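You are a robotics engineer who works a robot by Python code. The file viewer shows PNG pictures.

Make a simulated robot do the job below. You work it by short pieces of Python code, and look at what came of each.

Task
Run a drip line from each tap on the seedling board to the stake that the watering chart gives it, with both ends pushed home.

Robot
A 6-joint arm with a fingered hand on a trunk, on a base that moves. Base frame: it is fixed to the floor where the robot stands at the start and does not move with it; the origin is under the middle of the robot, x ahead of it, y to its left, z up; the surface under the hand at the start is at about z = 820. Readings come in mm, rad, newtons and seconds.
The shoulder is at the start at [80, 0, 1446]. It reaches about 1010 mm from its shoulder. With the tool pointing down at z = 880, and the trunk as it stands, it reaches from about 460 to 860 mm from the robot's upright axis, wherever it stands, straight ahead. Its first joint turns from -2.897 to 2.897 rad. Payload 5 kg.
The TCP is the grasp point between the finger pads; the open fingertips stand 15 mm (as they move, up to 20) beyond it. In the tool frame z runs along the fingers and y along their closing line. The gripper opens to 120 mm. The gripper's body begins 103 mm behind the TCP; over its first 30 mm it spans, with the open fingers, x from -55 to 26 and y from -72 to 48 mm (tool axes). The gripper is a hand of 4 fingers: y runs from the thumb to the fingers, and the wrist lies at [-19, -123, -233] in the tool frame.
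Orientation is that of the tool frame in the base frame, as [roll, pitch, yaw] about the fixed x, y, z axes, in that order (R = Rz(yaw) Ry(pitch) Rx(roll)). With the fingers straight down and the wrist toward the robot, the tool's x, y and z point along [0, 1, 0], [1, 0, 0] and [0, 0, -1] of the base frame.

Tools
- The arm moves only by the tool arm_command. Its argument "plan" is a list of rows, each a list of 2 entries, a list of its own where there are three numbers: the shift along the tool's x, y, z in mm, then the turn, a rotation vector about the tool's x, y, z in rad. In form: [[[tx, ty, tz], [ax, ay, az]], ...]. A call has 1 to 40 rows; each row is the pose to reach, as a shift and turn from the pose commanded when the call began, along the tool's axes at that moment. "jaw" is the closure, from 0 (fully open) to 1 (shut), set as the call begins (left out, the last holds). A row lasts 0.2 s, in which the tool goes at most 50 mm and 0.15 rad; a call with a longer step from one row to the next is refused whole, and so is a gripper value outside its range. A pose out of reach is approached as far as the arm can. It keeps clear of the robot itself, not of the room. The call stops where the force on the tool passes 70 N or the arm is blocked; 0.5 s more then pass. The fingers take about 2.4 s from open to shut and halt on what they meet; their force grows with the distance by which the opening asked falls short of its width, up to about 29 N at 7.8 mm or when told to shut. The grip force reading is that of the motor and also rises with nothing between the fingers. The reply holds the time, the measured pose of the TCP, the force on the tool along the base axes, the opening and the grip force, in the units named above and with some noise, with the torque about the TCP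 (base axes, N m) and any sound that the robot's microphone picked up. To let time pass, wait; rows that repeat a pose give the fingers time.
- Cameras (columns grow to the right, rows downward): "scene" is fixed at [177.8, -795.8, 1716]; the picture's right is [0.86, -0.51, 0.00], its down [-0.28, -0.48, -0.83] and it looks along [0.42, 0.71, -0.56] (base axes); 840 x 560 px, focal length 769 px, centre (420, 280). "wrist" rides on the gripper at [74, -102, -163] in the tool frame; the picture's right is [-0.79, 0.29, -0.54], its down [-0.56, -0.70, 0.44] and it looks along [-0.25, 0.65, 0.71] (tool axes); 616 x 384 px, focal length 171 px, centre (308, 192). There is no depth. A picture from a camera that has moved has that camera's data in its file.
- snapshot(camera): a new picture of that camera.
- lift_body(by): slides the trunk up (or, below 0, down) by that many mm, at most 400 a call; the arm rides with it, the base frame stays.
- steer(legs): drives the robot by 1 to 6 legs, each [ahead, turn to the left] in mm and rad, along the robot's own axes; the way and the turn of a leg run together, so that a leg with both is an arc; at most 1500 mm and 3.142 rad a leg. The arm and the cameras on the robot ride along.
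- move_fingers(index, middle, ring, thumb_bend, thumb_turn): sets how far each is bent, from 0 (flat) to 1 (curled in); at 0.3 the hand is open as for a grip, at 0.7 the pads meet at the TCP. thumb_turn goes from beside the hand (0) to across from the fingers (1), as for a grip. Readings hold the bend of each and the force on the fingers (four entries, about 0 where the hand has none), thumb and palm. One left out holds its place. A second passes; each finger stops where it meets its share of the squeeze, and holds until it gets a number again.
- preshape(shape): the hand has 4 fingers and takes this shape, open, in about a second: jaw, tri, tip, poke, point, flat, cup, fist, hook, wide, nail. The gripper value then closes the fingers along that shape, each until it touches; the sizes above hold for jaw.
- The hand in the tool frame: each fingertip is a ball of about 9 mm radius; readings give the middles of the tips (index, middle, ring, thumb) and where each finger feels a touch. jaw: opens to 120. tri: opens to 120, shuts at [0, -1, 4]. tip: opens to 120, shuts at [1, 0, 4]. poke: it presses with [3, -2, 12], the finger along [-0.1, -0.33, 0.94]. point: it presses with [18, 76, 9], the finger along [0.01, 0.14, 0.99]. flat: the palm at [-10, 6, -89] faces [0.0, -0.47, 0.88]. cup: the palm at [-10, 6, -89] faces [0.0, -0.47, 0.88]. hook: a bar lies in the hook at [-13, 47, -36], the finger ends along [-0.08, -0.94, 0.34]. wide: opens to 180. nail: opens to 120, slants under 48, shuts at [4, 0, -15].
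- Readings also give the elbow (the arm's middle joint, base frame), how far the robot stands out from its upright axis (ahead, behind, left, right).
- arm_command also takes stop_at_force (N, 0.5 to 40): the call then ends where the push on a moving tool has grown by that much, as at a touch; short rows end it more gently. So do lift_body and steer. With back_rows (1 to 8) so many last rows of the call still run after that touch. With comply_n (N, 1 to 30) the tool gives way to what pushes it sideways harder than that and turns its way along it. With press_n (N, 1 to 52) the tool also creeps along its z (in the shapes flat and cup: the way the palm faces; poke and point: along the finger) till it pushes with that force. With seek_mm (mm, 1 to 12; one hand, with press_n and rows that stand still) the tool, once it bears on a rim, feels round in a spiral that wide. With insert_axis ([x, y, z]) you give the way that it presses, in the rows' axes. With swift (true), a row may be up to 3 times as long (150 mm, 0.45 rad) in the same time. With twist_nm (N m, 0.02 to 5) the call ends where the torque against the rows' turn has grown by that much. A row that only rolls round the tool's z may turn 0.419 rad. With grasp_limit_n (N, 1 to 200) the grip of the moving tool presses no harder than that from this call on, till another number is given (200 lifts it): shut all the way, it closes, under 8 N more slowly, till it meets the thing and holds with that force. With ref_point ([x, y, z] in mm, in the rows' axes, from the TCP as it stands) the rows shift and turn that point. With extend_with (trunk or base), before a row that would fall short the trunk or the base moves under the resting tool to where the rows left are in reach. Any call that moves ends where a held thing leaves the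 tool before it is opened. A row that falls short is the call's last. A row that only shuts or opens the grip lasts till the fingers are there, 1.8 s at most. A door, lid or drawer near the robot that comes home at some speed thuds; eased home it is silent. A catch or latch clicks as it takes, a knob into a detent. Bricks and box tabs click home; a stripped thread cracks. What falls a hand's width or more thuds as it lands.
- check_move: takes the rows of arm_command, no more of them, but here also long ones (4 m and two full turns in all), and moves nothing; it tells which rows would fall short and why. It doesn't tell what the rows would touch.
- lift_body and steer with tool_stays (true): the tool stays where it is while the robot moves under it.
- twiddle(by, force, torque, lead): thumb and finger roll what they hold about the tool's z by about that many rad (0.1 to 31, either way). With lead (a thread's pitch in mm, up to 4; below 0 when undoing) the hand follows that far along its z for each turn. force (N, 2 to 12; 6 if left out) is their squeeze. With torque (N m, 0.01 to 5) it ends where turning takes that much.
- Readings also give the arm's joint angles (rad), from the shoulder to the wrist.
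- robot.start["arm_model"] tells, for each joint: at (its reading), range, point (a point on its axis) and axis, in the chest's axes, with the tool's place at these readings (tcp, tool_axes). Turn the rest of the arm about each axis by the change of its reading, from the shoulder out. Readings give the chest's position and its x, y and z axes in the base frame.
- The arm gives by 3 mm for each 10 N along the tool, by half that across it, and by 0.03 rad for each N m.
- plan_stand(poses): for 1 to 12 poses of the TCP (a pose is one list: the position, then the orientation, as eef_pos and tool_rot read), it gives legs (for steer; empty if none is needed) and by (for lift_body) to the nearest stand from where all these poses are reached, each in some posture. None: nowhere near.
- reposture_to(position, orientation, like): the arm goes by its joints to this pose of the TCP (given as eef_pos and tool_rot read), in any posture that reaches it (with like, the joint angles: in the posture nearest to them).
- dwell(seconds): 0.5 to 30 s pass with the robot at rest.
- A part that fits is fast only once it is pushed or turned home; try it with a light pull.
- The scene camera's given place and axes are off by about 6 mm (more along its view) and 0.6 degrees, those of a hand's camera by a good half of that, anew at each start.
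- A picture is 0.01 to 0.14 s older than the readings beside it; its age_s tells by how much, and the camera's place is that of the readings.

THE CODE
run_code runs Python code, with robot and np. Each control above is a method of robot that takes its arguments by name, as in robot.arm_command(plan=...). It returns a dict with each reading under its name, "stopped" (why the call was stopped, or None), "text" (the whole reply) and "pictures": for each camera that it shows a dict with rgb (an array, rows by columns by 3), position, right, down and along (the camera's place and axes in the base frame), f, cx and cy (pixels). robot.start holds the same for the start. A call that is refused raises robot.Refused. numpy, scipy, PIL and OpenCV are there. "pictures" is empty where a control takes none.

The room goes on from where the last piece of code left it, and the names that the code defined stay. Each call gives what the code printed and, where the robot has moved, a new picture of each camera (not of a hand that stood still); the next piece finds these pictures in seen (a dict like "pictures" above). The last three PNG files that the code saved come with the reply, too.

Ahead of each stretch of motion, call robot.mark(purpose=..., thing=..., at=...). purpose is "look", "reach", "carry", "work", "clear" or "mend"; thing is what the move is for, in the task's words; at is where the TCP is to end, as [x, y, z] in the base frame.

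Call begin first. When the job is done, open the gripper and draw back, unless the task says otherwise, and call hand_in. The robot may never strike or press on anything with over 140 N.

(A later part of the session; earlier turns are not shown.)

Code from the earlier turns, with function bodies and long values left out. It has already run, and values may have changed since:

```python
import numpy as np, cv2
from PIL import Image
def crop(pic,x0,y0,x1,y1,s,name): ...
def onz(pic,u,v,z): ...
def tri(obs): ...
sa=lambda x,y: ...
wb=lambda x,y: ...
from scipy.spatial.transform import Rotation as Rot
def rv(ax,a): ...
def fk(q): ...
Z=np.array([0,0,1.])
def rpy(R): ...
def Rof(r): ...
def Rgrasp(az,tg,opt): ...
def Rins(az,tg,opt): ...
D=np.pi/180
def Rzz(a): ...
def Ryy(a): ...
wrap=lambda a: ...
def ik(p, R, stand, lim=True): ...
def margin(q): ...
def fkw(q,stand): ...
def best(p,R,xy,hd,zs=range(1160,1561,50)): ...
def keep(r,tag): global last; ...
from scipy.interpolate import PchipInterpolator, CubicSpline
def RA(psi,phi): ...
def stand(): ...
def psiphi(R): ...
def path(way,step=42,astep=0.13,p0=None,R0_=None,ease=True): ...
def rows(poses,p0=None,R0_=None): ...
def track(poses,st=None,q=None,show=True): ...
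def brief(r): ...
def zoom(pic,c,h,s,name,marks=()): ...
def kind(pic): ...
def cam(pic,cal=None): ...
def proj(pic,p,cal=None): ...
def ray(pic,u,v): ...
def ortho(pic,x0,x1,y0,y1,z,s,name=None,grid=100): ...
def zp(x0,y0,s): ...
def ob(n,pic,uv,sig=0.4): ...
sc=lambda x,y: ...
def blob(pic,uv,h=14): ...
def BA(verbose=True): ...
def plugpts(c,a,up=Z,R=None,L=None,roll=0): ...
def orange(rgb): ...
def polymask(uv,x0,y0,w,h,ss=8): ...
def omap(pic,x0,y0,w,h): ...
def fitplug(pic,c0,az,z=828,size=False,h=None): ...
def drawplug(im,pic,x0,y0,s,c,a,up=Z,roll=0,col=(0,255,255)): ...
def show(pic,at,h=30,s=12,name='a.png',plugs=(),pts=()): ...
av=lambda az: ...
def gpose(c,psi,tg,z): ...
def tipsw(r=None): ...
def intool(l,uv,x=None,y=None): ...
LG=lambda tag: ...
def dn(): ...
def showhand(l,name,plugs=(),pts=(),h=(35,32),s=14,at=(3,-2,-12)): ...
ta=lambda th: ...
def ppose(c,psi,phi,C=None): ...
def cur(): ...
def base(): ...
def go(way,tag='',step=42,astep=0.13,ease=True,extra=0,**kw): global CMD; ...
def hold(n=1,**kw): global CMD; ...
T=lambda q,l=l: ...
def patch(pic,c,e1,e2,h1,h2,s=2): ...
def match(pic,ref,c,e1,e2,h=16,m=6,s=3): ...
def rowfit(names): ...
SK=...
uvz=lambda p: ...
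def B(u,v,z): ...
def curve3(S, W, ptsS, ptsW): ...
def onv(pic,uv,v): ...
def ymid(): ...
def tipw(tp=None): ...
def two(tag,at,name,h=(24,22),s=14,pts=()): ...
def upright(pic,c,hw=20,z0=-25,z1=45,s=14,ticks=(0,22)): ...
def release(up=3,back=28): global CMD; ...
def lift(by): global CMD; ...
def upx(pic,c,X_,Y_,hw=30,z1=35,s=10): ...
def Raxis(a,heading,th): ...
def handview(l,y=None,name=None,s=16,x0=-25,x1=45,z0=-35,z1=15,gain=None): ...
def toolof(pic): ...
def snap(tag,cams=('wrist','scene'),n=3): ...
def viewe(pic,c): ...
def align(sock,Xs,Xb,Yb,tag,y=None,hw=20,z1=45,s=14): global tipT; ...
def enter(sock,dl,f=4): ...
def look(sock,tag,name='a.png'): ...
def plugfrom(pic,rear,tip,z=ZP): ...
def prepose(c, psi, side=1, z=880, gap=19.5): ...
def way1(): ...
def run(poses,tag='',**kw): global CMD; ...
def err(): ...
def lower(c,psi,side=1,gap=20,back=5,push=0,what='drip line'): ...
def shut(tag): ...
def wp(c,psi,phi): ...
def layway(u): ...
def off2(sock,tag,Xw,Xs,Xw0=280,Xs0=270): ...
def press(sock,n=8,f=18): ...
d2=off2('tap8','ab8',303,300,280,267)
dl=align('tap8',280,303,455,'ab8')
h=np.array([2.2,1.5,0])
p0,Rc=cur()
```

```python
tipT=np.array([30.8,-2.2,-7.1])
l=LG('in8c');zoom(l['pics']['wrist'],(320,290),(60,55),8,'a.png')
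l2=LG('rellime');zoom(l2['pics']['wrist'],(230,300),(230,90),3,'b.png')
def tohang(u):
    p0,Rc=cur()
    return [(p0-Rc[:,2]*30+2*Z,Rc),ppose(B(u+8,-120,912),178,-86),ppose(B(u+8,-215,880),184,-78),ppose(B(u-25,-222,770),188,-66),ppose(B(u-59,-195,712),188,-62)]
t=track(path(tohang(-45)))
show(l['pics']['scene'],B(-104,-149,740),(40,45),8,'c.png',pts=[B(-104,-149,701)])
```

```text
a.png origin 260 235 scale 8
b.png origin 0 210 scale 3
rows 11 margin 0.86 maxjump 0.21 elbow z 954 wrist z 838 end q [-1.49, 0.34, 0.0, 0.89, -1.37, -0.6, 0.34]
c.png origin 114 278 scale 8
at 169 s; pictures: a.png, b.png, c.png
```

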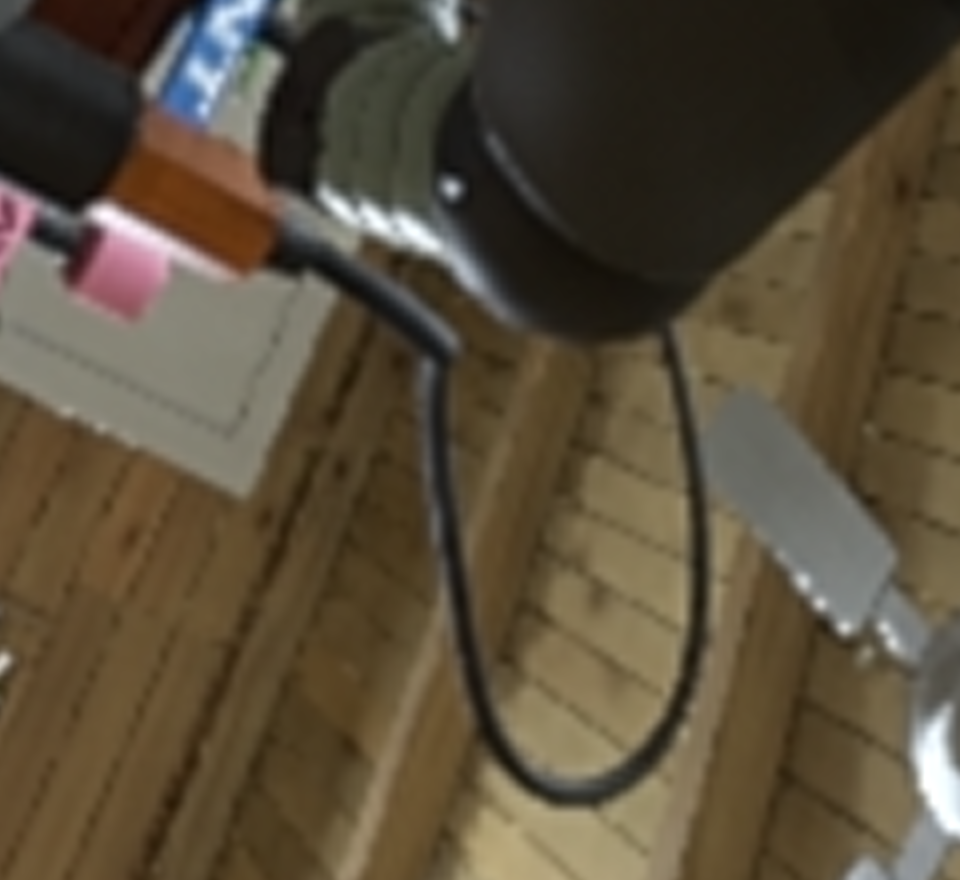

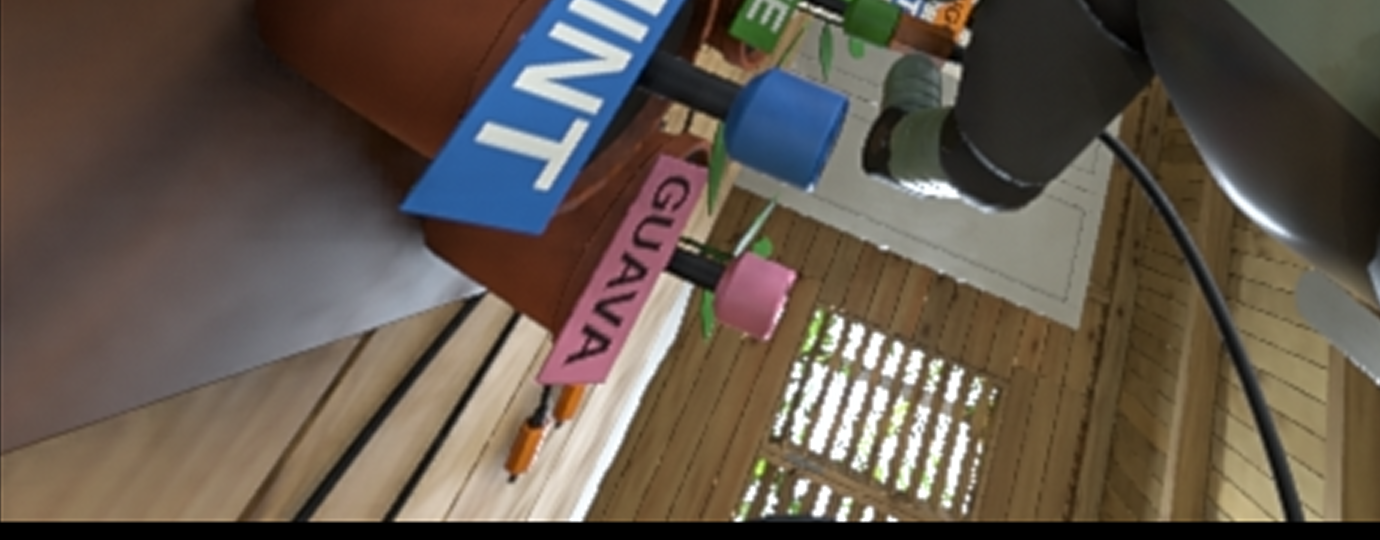

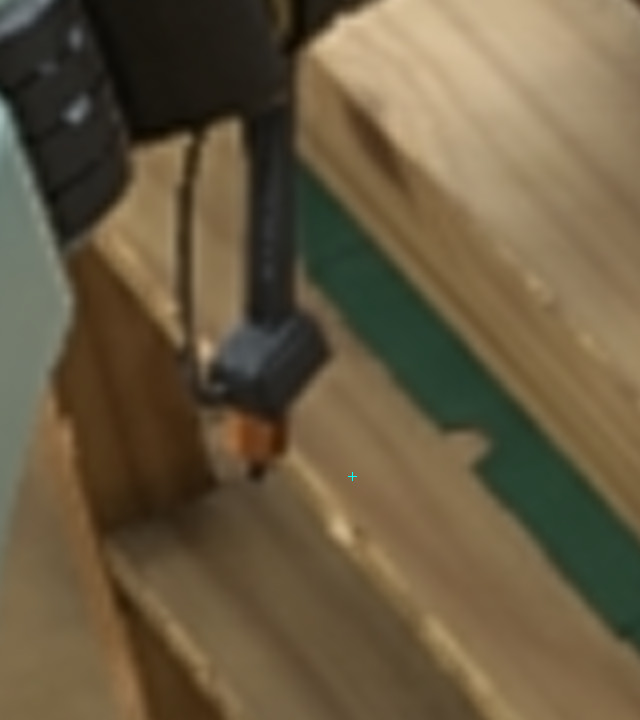

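```python
def dens(pl,n=300):
    pl=np.array(pl,float);s=np.r_[0,np.cumsum(np.linalg.norm(np.diff(pl,axis=0),axis=1))]
    return PchipInterpolator(s,pl)(np.linspace(0,s[-1],n))
def curve3(pa,A,pb,Bq):
    Bq=dens(Bq);Rb=[ray(pb,*b) for b in Bq];out=[]
    for a in A:
        o,d=ray(pa,*a);n=np.cross(d,Rb[0][0]-o);n/=np.linalg.norm(n)
        s=np.array([r[1]@n for r in Rb]);idx=np.where(s[:-1]*s[1:]<=0)[0]
        out.append([uvz(tri([(pa,*a),(pb,*Bq[i])])[0]).round(0).tolist() for i in idx])
    for o in out: print(o)
f=zp(181,150,8);A=[f(*p) for p in [(372,740),(410,680),(480,610),(560,540),(650,460),(740,375),(790,290),(797,220),(775,130),(740,70),(705,38)]]
g=zp(260,235,8);Bq=[g(*p) for p in [(300,250),(440,350),(437,450),(455,600),(490,740),(570,793),(650,755),(695,650),(698,500),(672,340)]]
curve3(LG('pre8')['pics']['scene'],A,LG('in8c')['pics']['wrist'],Bq)
def letgo(what):
    robot.mark(purpose='clear',thing=what,at=[float(v) for v in cur()[0]-30*cur()[1][:,2]])
    hold(3,press_n=1,insert_axis=dn());hold(1,jaw=0.78)
def tohang(u):
    p0,Rc=cur()
    return [(p0-Rc[:,2]*30+2*Z,Rc),ppose(B(u+8,-120,912),178,-86),ppose(B(u+8,-220,880),184,-78),ppose(B(u-25,-235,775),188,-68),ppose(B(u-65,-215,715),188,-64)]
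letgo('drip line in tap 8')
w=tohang(-45)
robot.mark(purpose='reach',thing='free end of the drip line from tap 8',at=[float(v) for v in w[-1][0]])
go(w,step=42)
P=two('hg8',B(-110,-155,715),'a.png',h=(28,32),s=10)
for k in P: print(k,np.round(proj(P[k],B(-110,-155,715))-[28,32]))
```

```text
[[-2.0, 3.0, 929.0], [10.0, -2.0, 936.0], [39.0, -14.0, 954.0]]
[[42.0, -3.0, 968.0]]
[[45.0, 17.0, 981.0]]
[[-6.0, 63.0, 963.0], [4.0, 58.0, 969.0], [48.0, 39.0, 994.0]]
[[-9.0, 92.0, 974.0], [11.0, 82.0, 986.0], [51.0, 64.0, 1009.0]]
[[-12.0, 121.0, 988.0], [16.0, 107.0, 1004.0], [54.0, 89.0, 1025.0]]
[[-10.0, 137.0, 1008.0], [-6.0, 135.0, 1010.0], [58.0, 103.0, 1045.0]]
[[58.0, 108.0, 1062.0]]
[[46.0, 111.0, 1080.0]]
[[21.0, 116.0, 1086.0]]
[[-21.0, 128.0, 1076.0]]
t 170.0 pos [498.6 595.4 902.3] psi,phi 173.3 -88.1 F [-1.2, -2.2, 1.4] T [-0.09, 0.08, 0.03] w 4.0 gf 28.8 ff [28.9, 0.0, 0.1, 0.0, 31.0, 0.1] stopped None
  tips [4.6, 10.4, -15.0] [1.9, -15.7, -16.2] q [-1.237, 0.401, 0.0, 1.084, -1.632, -0.71, 0.122] chest z 1355.8
  | mean force: [-0.88, -2.85, 5.32]
  | touch: [[2.5, 3.6, -8.9], -, -, [1.7, -7.8, -9.8]]
  | joints allow a turn about the tool's z of: [0.698, -1.571]
t 171.7 pos [498.4 596.6 900.6] psi,phi 173.2 -88.2 F [0.1, 0.3, 0.8] T [-0.01, 0.01, 0.02] w 26.9 gf 0.1 ff [0.0, 0.0, 0.0, 0.0, 0.1, 0.1] stopped None
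  tips [4.0, 23.4, -14.2] [1.9, -23.6, -17.3] q [-1.237, 0.403, 0.0, 1.079, -1.641, -0.71, 0.133] chest z 1355.9
  | mean force: [-0.14, -0.62, 0.74]
  | joints allow a turn about the tool's z of: [0.698, -1.571]
rows 12 margin 0.83 maxjump 0.21 elbow z 955 wrist z 835 end q [-1.54, 0.35, 0.0, 0.87, -1.43, -0.66, 0.4]
t 174.6 pos [275.7 632.2 716.1] psi,phi 187.6 -64.1 F [0.7, -0.4, 0.3] T [0.02, 0.05, 0.03] w 26.9 gf 0.0 ff [0.1, 0.0, 0.0, 0.0, 0.0, 0.0] stopped None
  tips [4.0, 23.4, -14.2] [1.9, -23.6, -17.3] q [-1.543, 0.354, 0.0, 0.873, -1.422, -0.667, 0.387] chest z 1355.9
  | joints allow a turn about the tool's z of: [0.349, -1.396]
  err [-0.6  0.1  1.2] [ 0.5 -0.1 -0.1]
wrist [271. 211.]
scene [124. 300.]
at 175 s; pictures: scene, wrist, a.png
```

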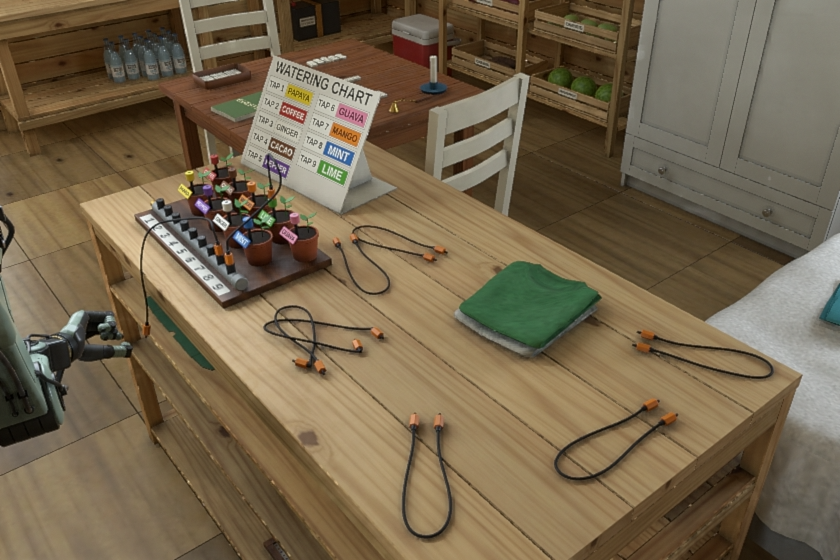

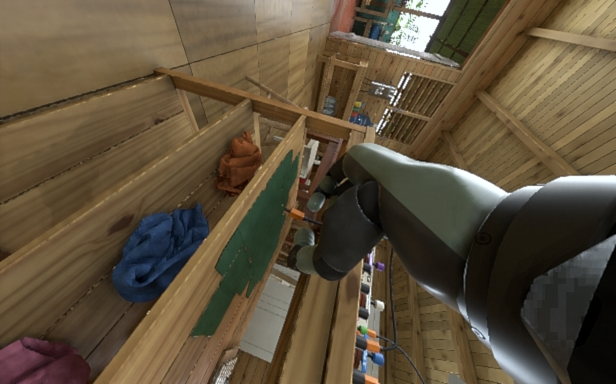

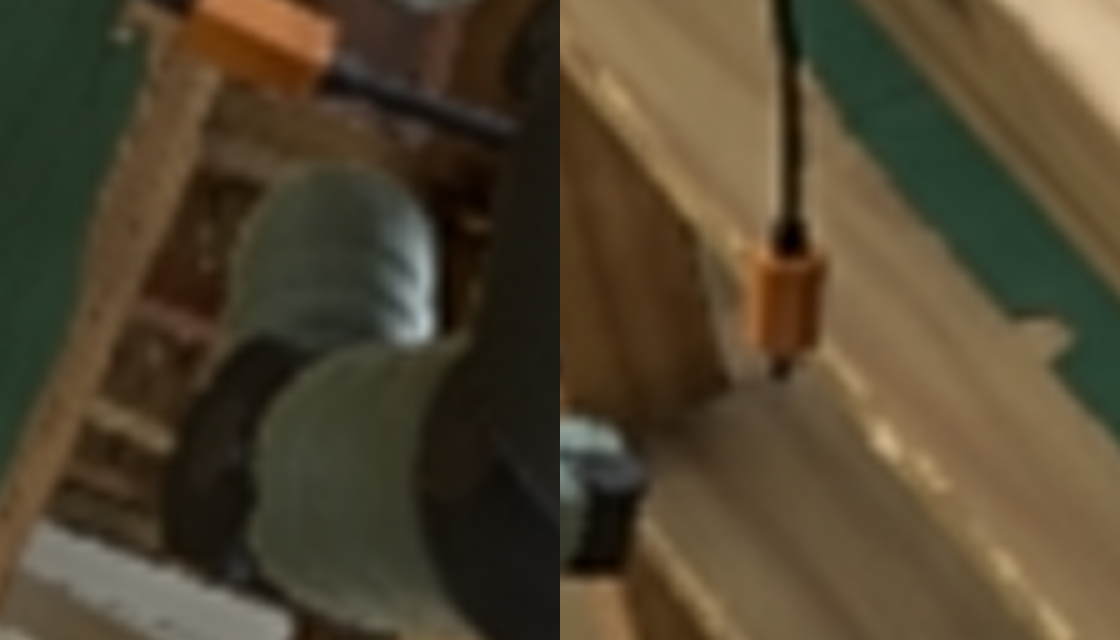

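```python
def orangeblob(pic,at,h=30):
    uv=proj(pic,at);x0=int(uv[0])-h;y0=int(uv[1])-h
    im=pic['rgb'][max(y0,0):y0+2*h,max(x0,0):x0+2*h].astype(float);r,g,b=im[...,0],im[...,1],im[...,2]
    m=((r>1.45*g)&(r>2.6*b)&(r>70)).astype(np.uint8)
    n,lab,st,cen=cv2.connectedComponentsWithStats(m)
    if n<2: return None
    i=1+np.argmax(st[1:,4]);return cen[i]+[max(x0,0),max(y0,0)]
def twin(tag,at,h=(20,20),s=16):
    P=LG(tag)['pics'];a=orangeblob(P['wrist'],at,45);b=orangeblob(P['scene'],at,25)
    c,e=tri([(P['wrist'],*a),(P['scene'],*b)]);print('blob',uvz(c),e)
    ims=[]
    for k in('wrist','scene'): ims.append(upright(P[k],c,hw=20,z0=-30,z1=40,ticks=(0,)))
    Image.fromarray(np.hstack(ims)).save('a.png');return c
c8=twin('hg8',B(-125,-155,715))
```

```text
blob [-148.8 -180.4  709.7] [array([11.1, -4.2]), array([5.2, 6.4])]
at 175 s; pictures: a.png
```

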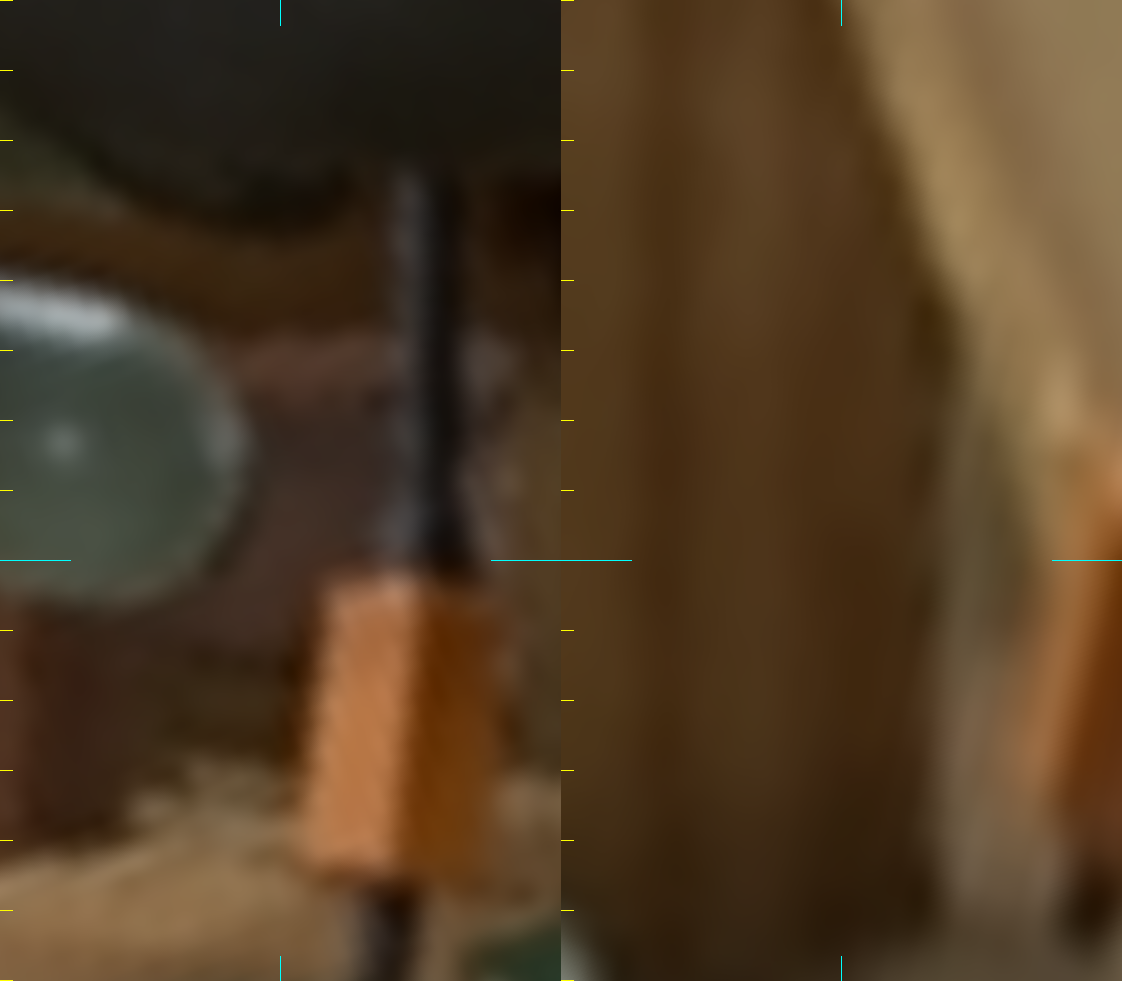

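```python
def twin(tag,a,b,name='a.png'):
    P=LG(tag)['pics']
    c,e=tri([(P['wrist'],*a),(P['scene'],*b)]);print('centre',uvz(c),e)
    Image.fromarray(np.hstack([upright(P[k],c,hw=20,z0=-30,z1=40,ticks=(0,)) for k in('wrist','scene')])).save(name);return c
def tw3(tag,c,w,s):
    P=LG(tag)['pics'];p,e=tri([upx(P['wrist'],c,*w,20,40,14),upx(P['scene'],c,s[0]-561,s[1],20,40,14)]);print(uvz(p),e);return p
c8=twin('hg8',(296.1,214.8),(146.1,329.8))
```

```text
centre [-152.1 -156.4  695.3] [array([ 0.1, -0. ]), array([0.1, 0.1])]
at 175 s; pictures: a.png
```

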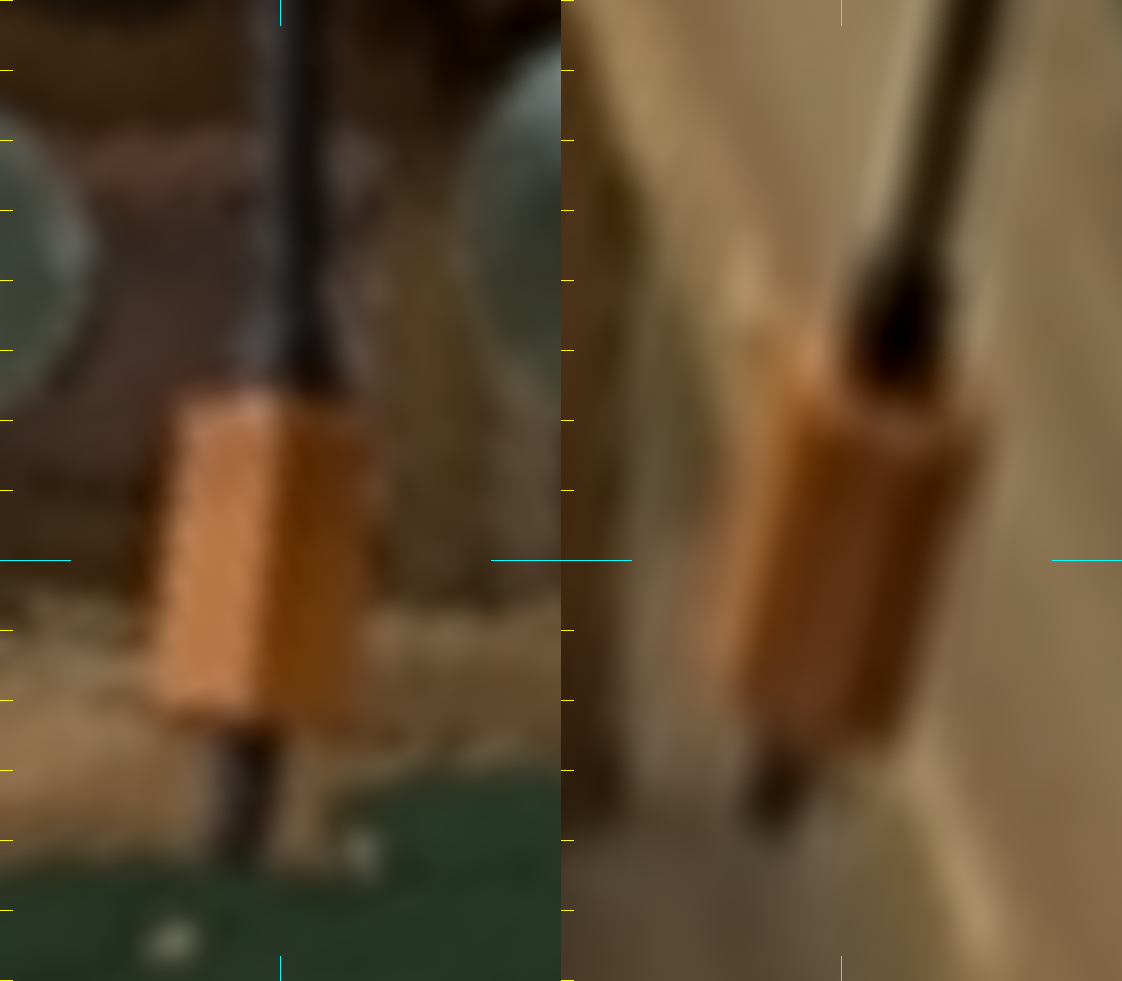

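```python
tp=tw3('hg8',c8,(238,868),(768,835));cl=tw3('hg8',c8,(292,310),(905,255))
ax=(tp-cl)/np.linalg.norm(tp-cl);print(ax,np.linalg.norm(tp-cl),np.arccos(-ax[2])/D)
GB=np.array([3.8,-1.5,-14.2])
def airpinch(tp,ax,th=20,heading=8,dist=27,what='free end'):
    R=Raxis(ax,heading,th);g=tp-dist*ax;p=g-R@GB-err()*0.7
    print('psi,phi',psiphi(R),uvz(p))
    robot.mark(purpose='reach',thing=what,at=[float(v) for v in p])
    go([(p-R[:,2]*32,R),(p-R[:,2]*14,R),(p,R)],step=22)
    print('pinch point off (tool)',cur()[1].T@(g-cur()[0])-GB)
airpinch(tp,ax,what='free end of the drip line from tap 8')
snap('hg8b');handview(LG('hg8b'),y=-1.5,name='a.png')
twin('hg8b',proj(LG('hg8b')['pics']['wrist'],c8),proj(LG('hg8b')['pics']['scene'],c8),'b.png')
```

```text
[-153.2 -161.2  674.6] [array([ 0.5, -0.2]), array([0.2, 0.4])]
[-155.1 -150.7  713.4] [array([ 0.3, -0.1]), array([0.2, 0.3])]
[-0.3 -0.1 -1. ] 40.22018103442535 15.461635630303014
psi,phi (np.float64(188.7239551239635), np.float64(-54.79229359709155)) [-156.2 -139.7  695.1]
rows 6 margin 0.35 maxjump 0.17 elbow z 993 wrist z 843 end q [-1.4, 0.65, 0.0, 0.39, -1.49, -0.45, 0.54]
t 176.3 pos [335.2 683.9 695.6] psi,phi 188.8 -54.6 F [0.2, -0.4, -0.4] T [0.0, -0.02, -0.02] w 26.9 gf 0.0 ff [0.0, 0.0, 0.1, 0.0, 0.0, 0.1] stopped None
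  tips [4.0, 23.4, -14.2] [1.9, -23.6, -17.3] q [-1.395, 0.641, 0.0, 0.419, -1.436, -0.447, 0.485] chest z 1355.9
  | joints allow a turn about the tool's z of: [0.0, 0.0]
  err [-0.8 -0.6  0.5] [-0.   0.2 -0.1]
pinch point off (tool) [0.  0.2 0.2]
hand view y -1.5 x=X/16+-25 z=Y/16+-35
centre [-152.  -156.5  695.3] [array([-0.1,  0. ]), array([0., 0.])]
at 176 s; pictures: scene, wrist, a.png, b.png
```

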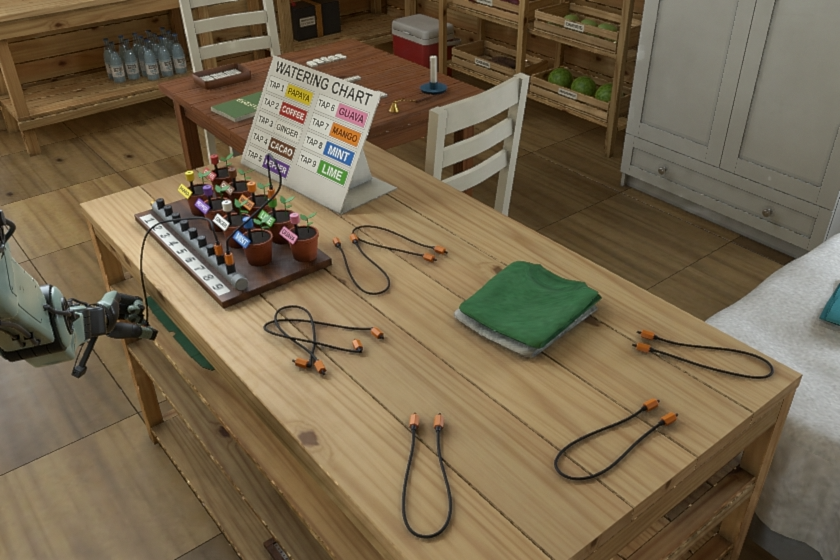

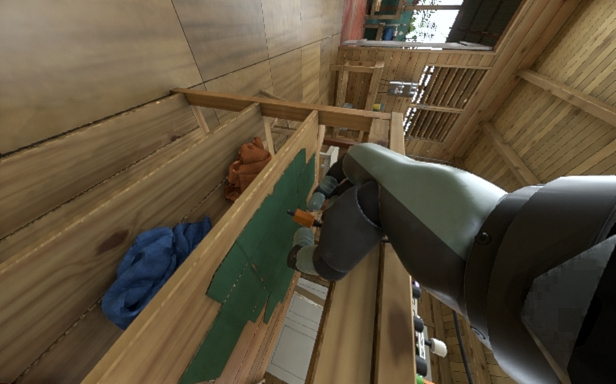

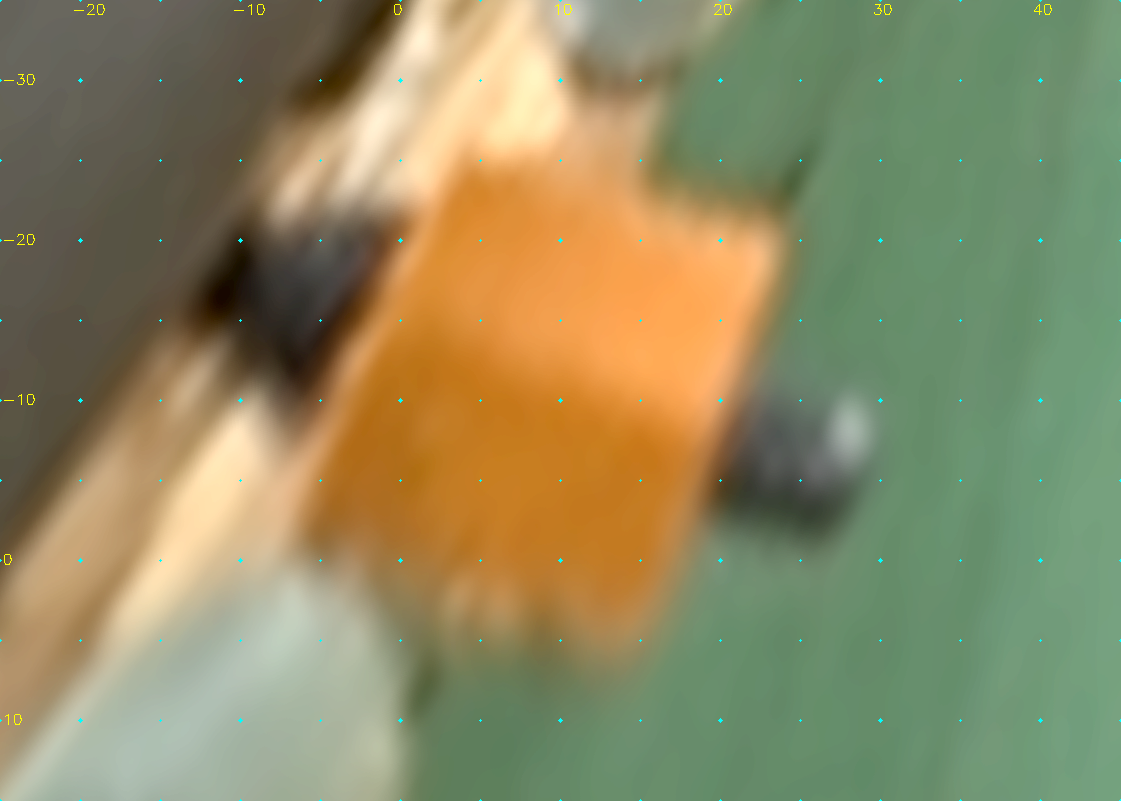

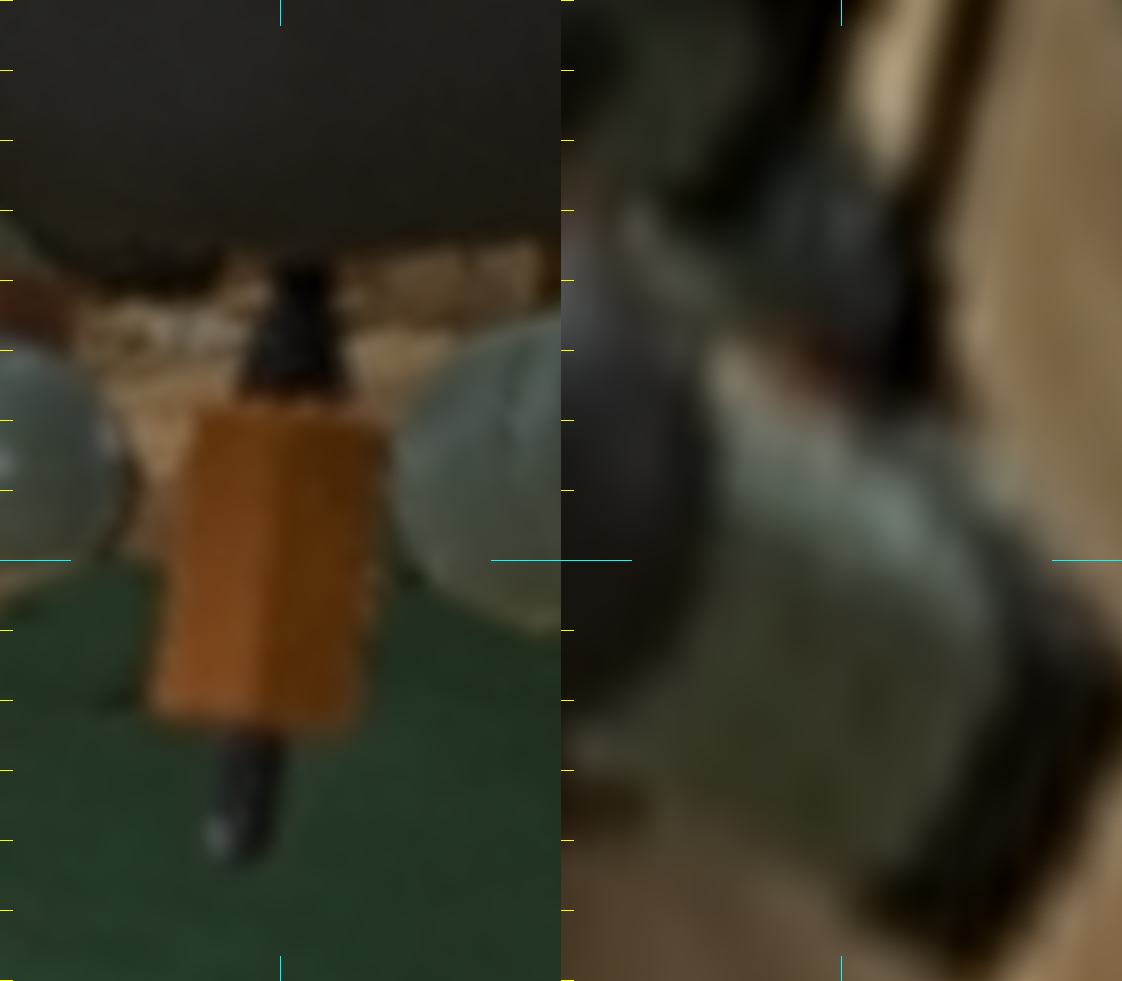

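```python
hold(1,jaw=1,grasp_limit_n=6)
hold(2,jaw=1,grasp_limit_n=200)
snap('hg8c');handview(LG('hg8c'),y=-2.2,name='a.png')
```

```text
t 177.6 pos [335.2 684.1 695.6] psi,phi 188.8 -54.6 F [0.0, -0.8, -0.3] T [0.04, 0.04, 0.03] w 10.2 gf 6.3 ff [3.1, 0.1, 0.1, 0.1, 3.2, 0.0] stopped None
  tips [4.5, 12.2, -15.0] [3.1, -16.6, -16.7] q [-1.395, 0.641, 0.0, 0.421, -1.433, -0.447, 0.483] chest z 1356.6
  | mean force: [-0.07, -0.28, 0.04]
  | touch: [[5.1, 4.6, -14.7], -, -, [4.0, -8.8, -17.0]]
  | joints allow a turn about the tool's z of: [0.0, 0.0]
t 178.5 pos [335.2 684.1 695.6] psi,phi 188.8 -54.6 F [1.0, -0.7, -0.3] T [0.02, -0.04, 0.0] w 7.2 gf 28.9 ff [25.2, 0.0, 0.1, 0.1, 25.5, 0.1] stopped None
  tips [5.8, 11.0, -15.1] [2.8, -14.3, -18.0] q [-1.395, 0.641, 0.0, 0.421, -1.433, -0.447, 0.483] chest z 1356.6
  | mean force: [0.21, -0.08, 0.17]
  | touch: [[4.5, 5.2, -15.3], -, -, [2.7, -8.5, -16.9]]
  | joints allow a turn about the tool's z of: [0.0, 0.0]
hand view y -2.2 x=X/16+-25 z=Y/16+-35
at 178 s; pictures: scene, wrist, a.png
```

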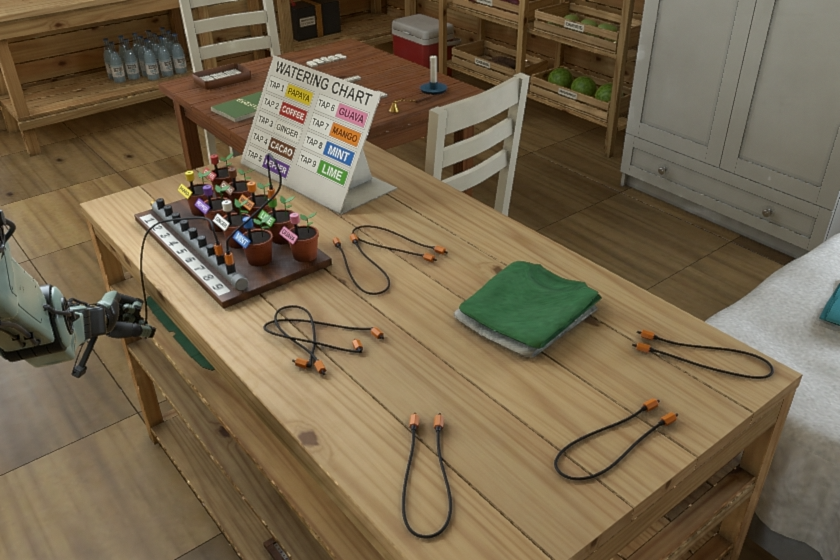

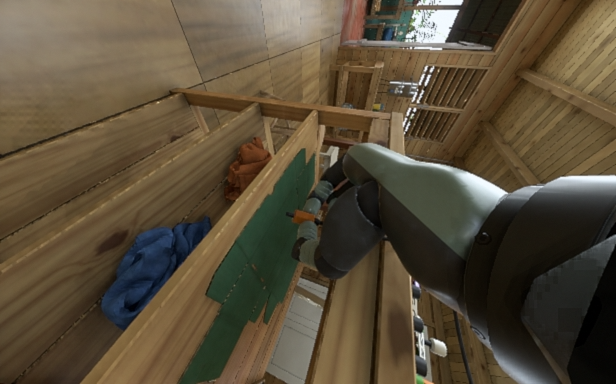

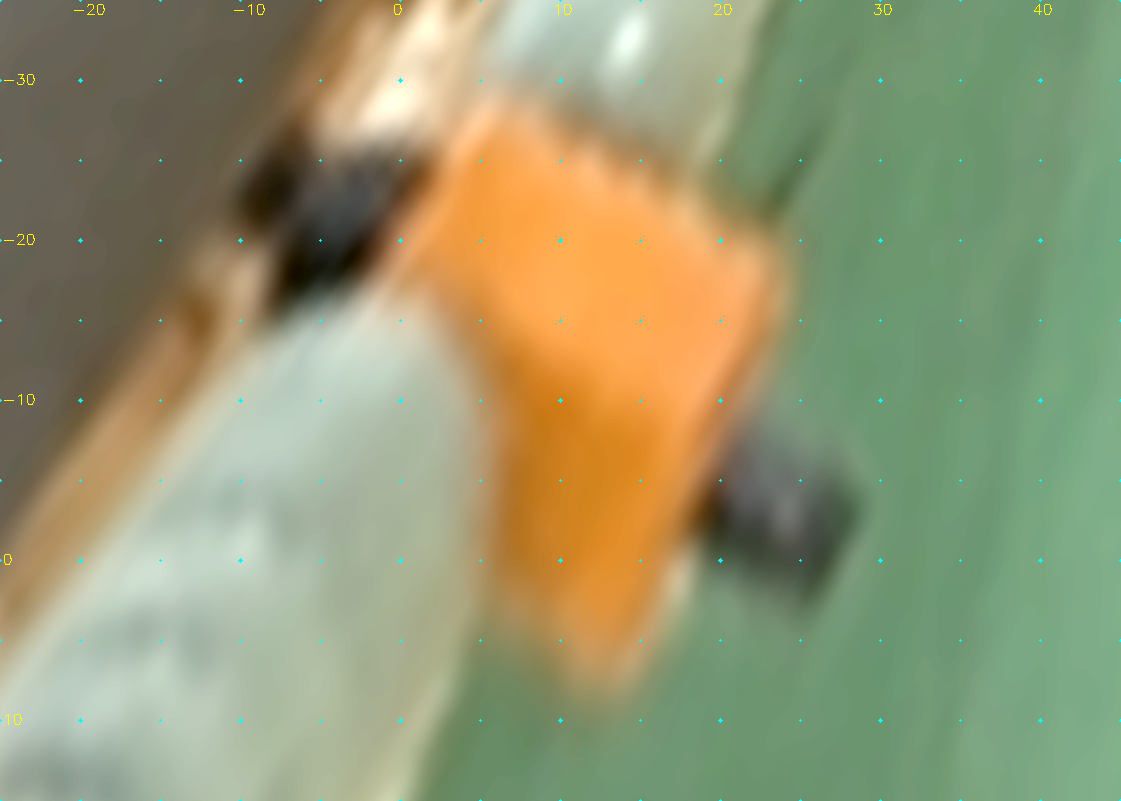

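```python
CAMT=np.array([74,-102,-163.])
def inhand(tag,tip,col,y=-2.2,tips=None):
    """tip, collar: (x,z) in the hand view at plane y. Axis from the view's plane and the line of the two pads."""
    global tipT,axT
    l=LG(tag);o=l['R'].T@(cam(l['pics']['wrist'])[0]-l['pos']);tips=l['tips'] if tips is None else tips
    a=np.array([tip[0],y,tip[1]])-o;b=np.array([col[0],y,col[1]])-o
    n=tips[0]-tips[3];n=n/np.linalg.norm(n);m=(tips[0]+tips[3])/2
    A=o+a*((m-o)@n/(a@n));Bc=o+b*((m-o)@n/(b@n))
    axT=(A-Bc)/np.linalg.norm(A-Bc);tipT=A
    print('tip',A,'collar',Bc,'axis',np.round(axT,3).tolist(),'pitch %.1f side %.1f'%(np.arctan2(axT[2],axT[0])/D,np.arcsin(axT[1])/D),'tip-pinch %.1f'%((A-m)@axT))
def Rup(psi,ax=None):
    ax=axT if ax is None else ax
    R=RA(psi,-90+np.arctan2(ax[2],ax[0])/D);a=R@ax;v=np.cross(a,-Z)
    return Rot.from_rotvec(v/max(np.linalg.norm(v),1e-9)*np.arcsin(np.linalg.norm(v))).as_matrix()@R
def tpose(c,psi): R=Rup(psi);return np.array(c,float)-R@tipT,R
inhand('hg8c',(27.3,-1.5),(-4,-21))
p0,Rc=cur()
w=[(p0-Rc[:,2]*12+[-8,0,25],Rc),ppose(B(-160,-182,800),186,-60),ppose(B(-155,-178,900),180,-66),tpose(B(-140,-95,985),174),tpose(B(-95,25,985),172),tpose(SK['mint']+13*Z,172)]
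t=track(path(w));print(psiphi(w[-1][1]),uvz(w[-1][0]+w[-1][1]@CAMT))
robot.mark(purpose='carry',thing='free end of the drip line from tap 8 to the mint stake',at=[float(v) for v in w[-1][0]])
go(w,step=40)
look('mint','abmint');handview(LG('abmint'),y=-2.2,name='b.png')
```

```text
tip [28.8 -5.7 -7. ] collar [ -5.4  -0.3 -18.3] axis [0.938, -0.147, 0.313] pitch 18.4 side -8.5 tip-pinch 26.6
rows 15 margin 0.60 maxjump 0.28 elbow z 1006 wrist z 871 end q [-1.08, 0.47, 0.0, 1.34, -0.94, -0.66, -0.34]
(np.float64(172.0), np.float64(-71.76483408169284)) [  10.1 -113.7  949.8]
rows 16 margin 0.59 maxjump 0.26 elbow z 1006 wrist z 870 end q [-1.08, 0.47, 0.0, 1.34, -0.94, -0.66, -0.34]
t 182.2 pos [575.5 595.2 983.4] psi,phi 172.0 -71.4 F [-0.9, -0.1, 0.6] T [0.01, 0.02, 0.03] w 6.9 gf 29.1 ff [26.6, 0.1, 0.0, 0.0, 26.8, 0.0] stopped None
  tips [5.8, 11.0, -15.1] [2.9, -15.3, -18.3] q [-1.079, 0.469, 0.0, 1.354, -0.918, -0.667, -0.36] chest z 1356.6
  | touch: [[5.1, 4.7, -14.9], -, -, [4.6, -9.1, -16.3]]
  | joints allow a turn about the tool's z of: [1.222, -1.745]
  err [ 0.7 -0.6  0.1] [ 0.1  0.3 -0.2]
hand view y -2.2 x=X/16+-25 z=Y/16+-35
at 183 s; pictures: scene, wrist, a.png, b.png
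```

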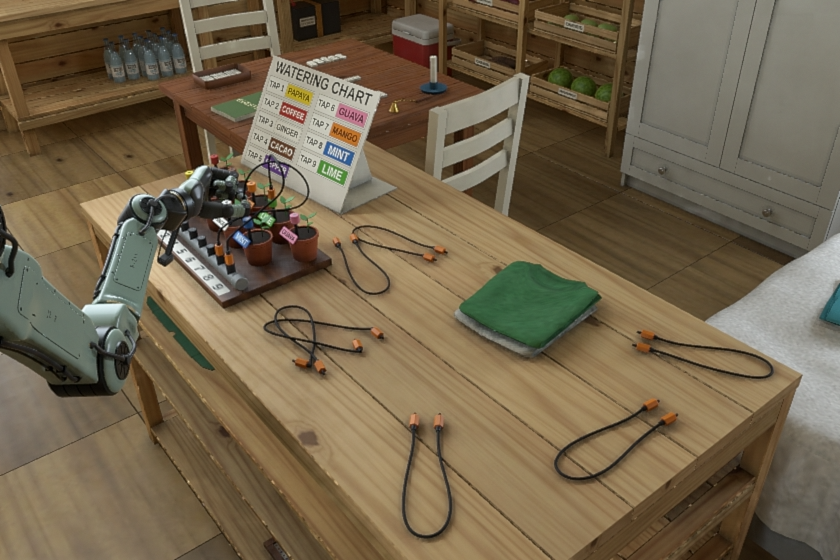

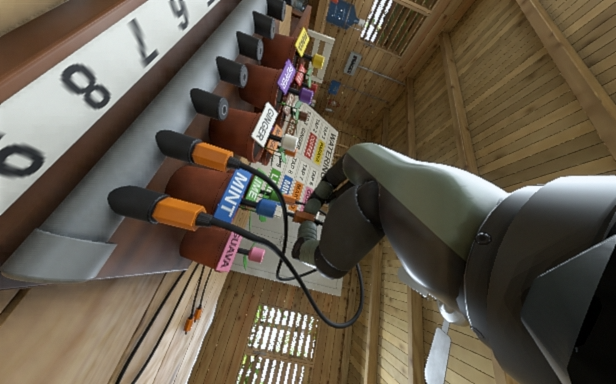

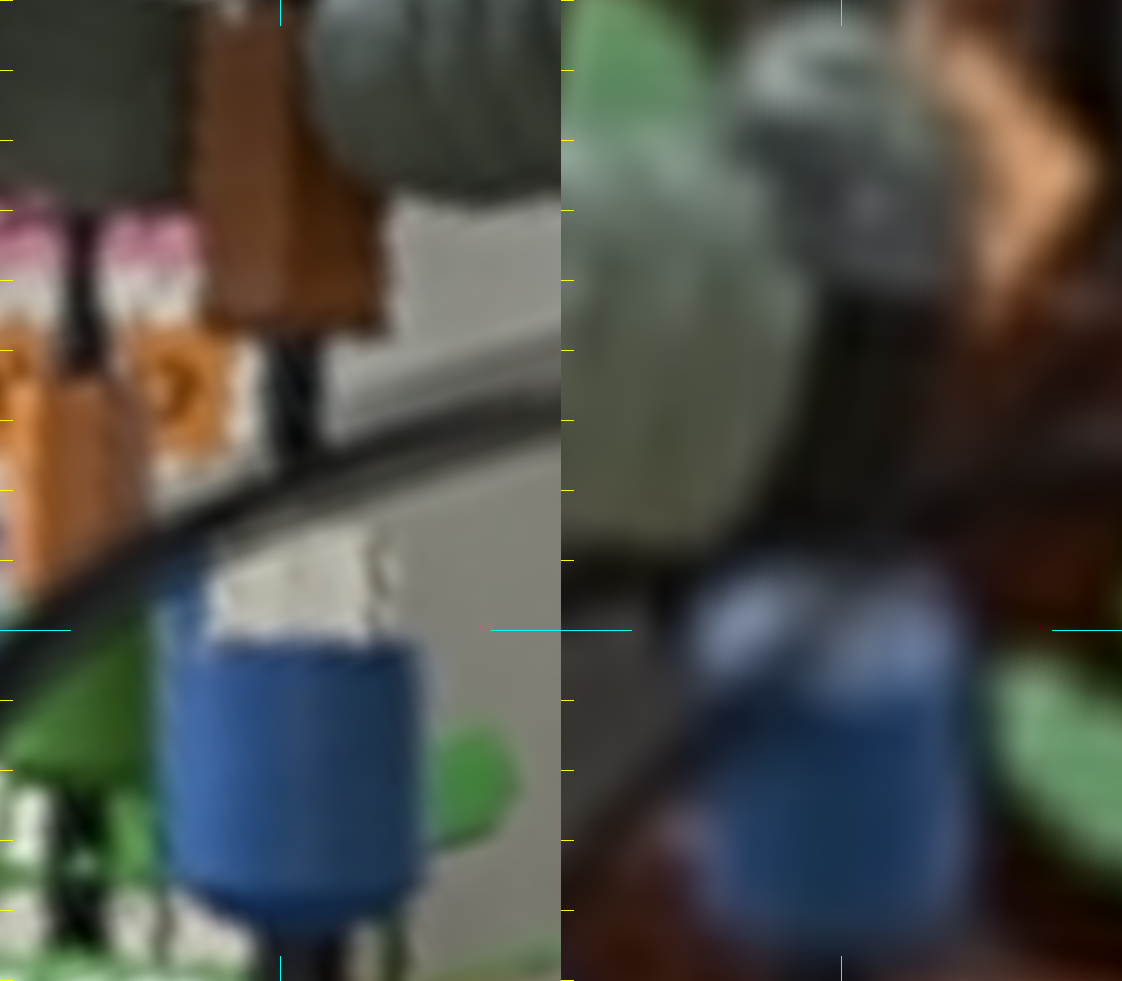

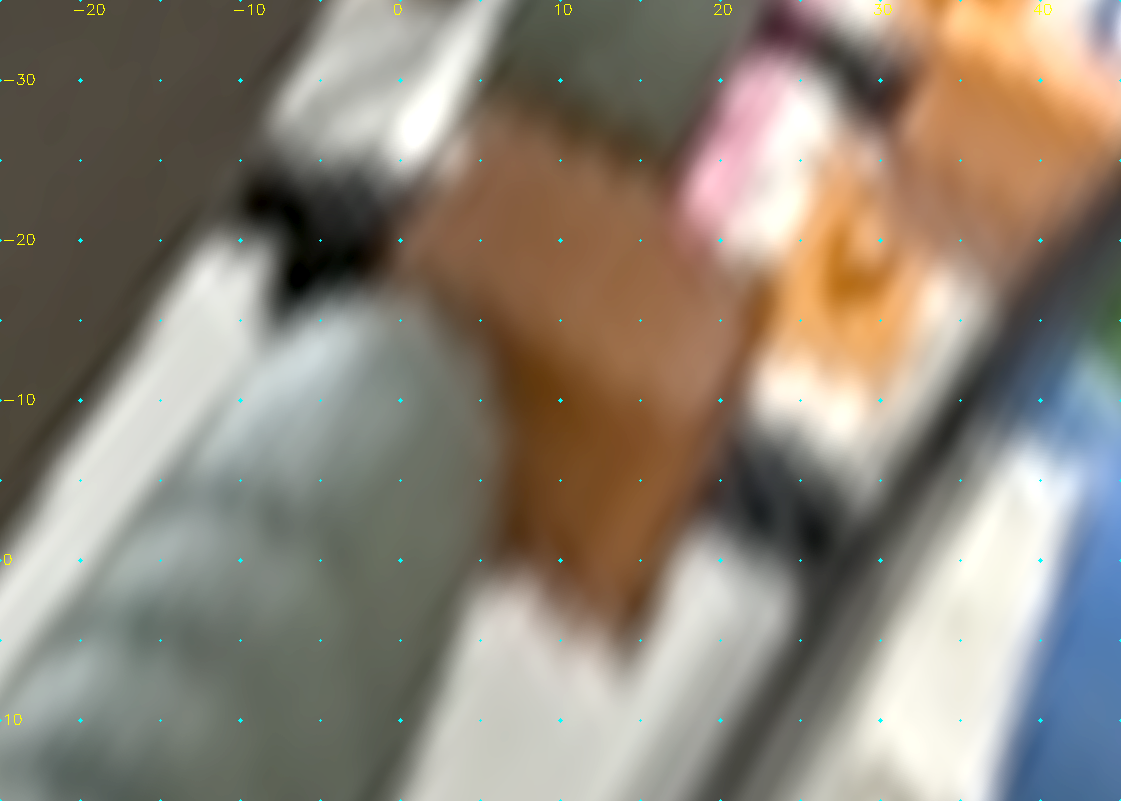

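```python
l=LG('abmint')
zoom(l['pics']['wrist'],(290,230),(85,100),5,'a.png')
zoom(l['pics']['scene'],(260,215),(55,62),9,'b.png',marks=[proj(l['pics']['scene'],tipw())])
```

```text
a.png origin 205 130 scale 5
b.png origin 205 153 scale 9
at 183 s; pictures: a.png, b.png
```

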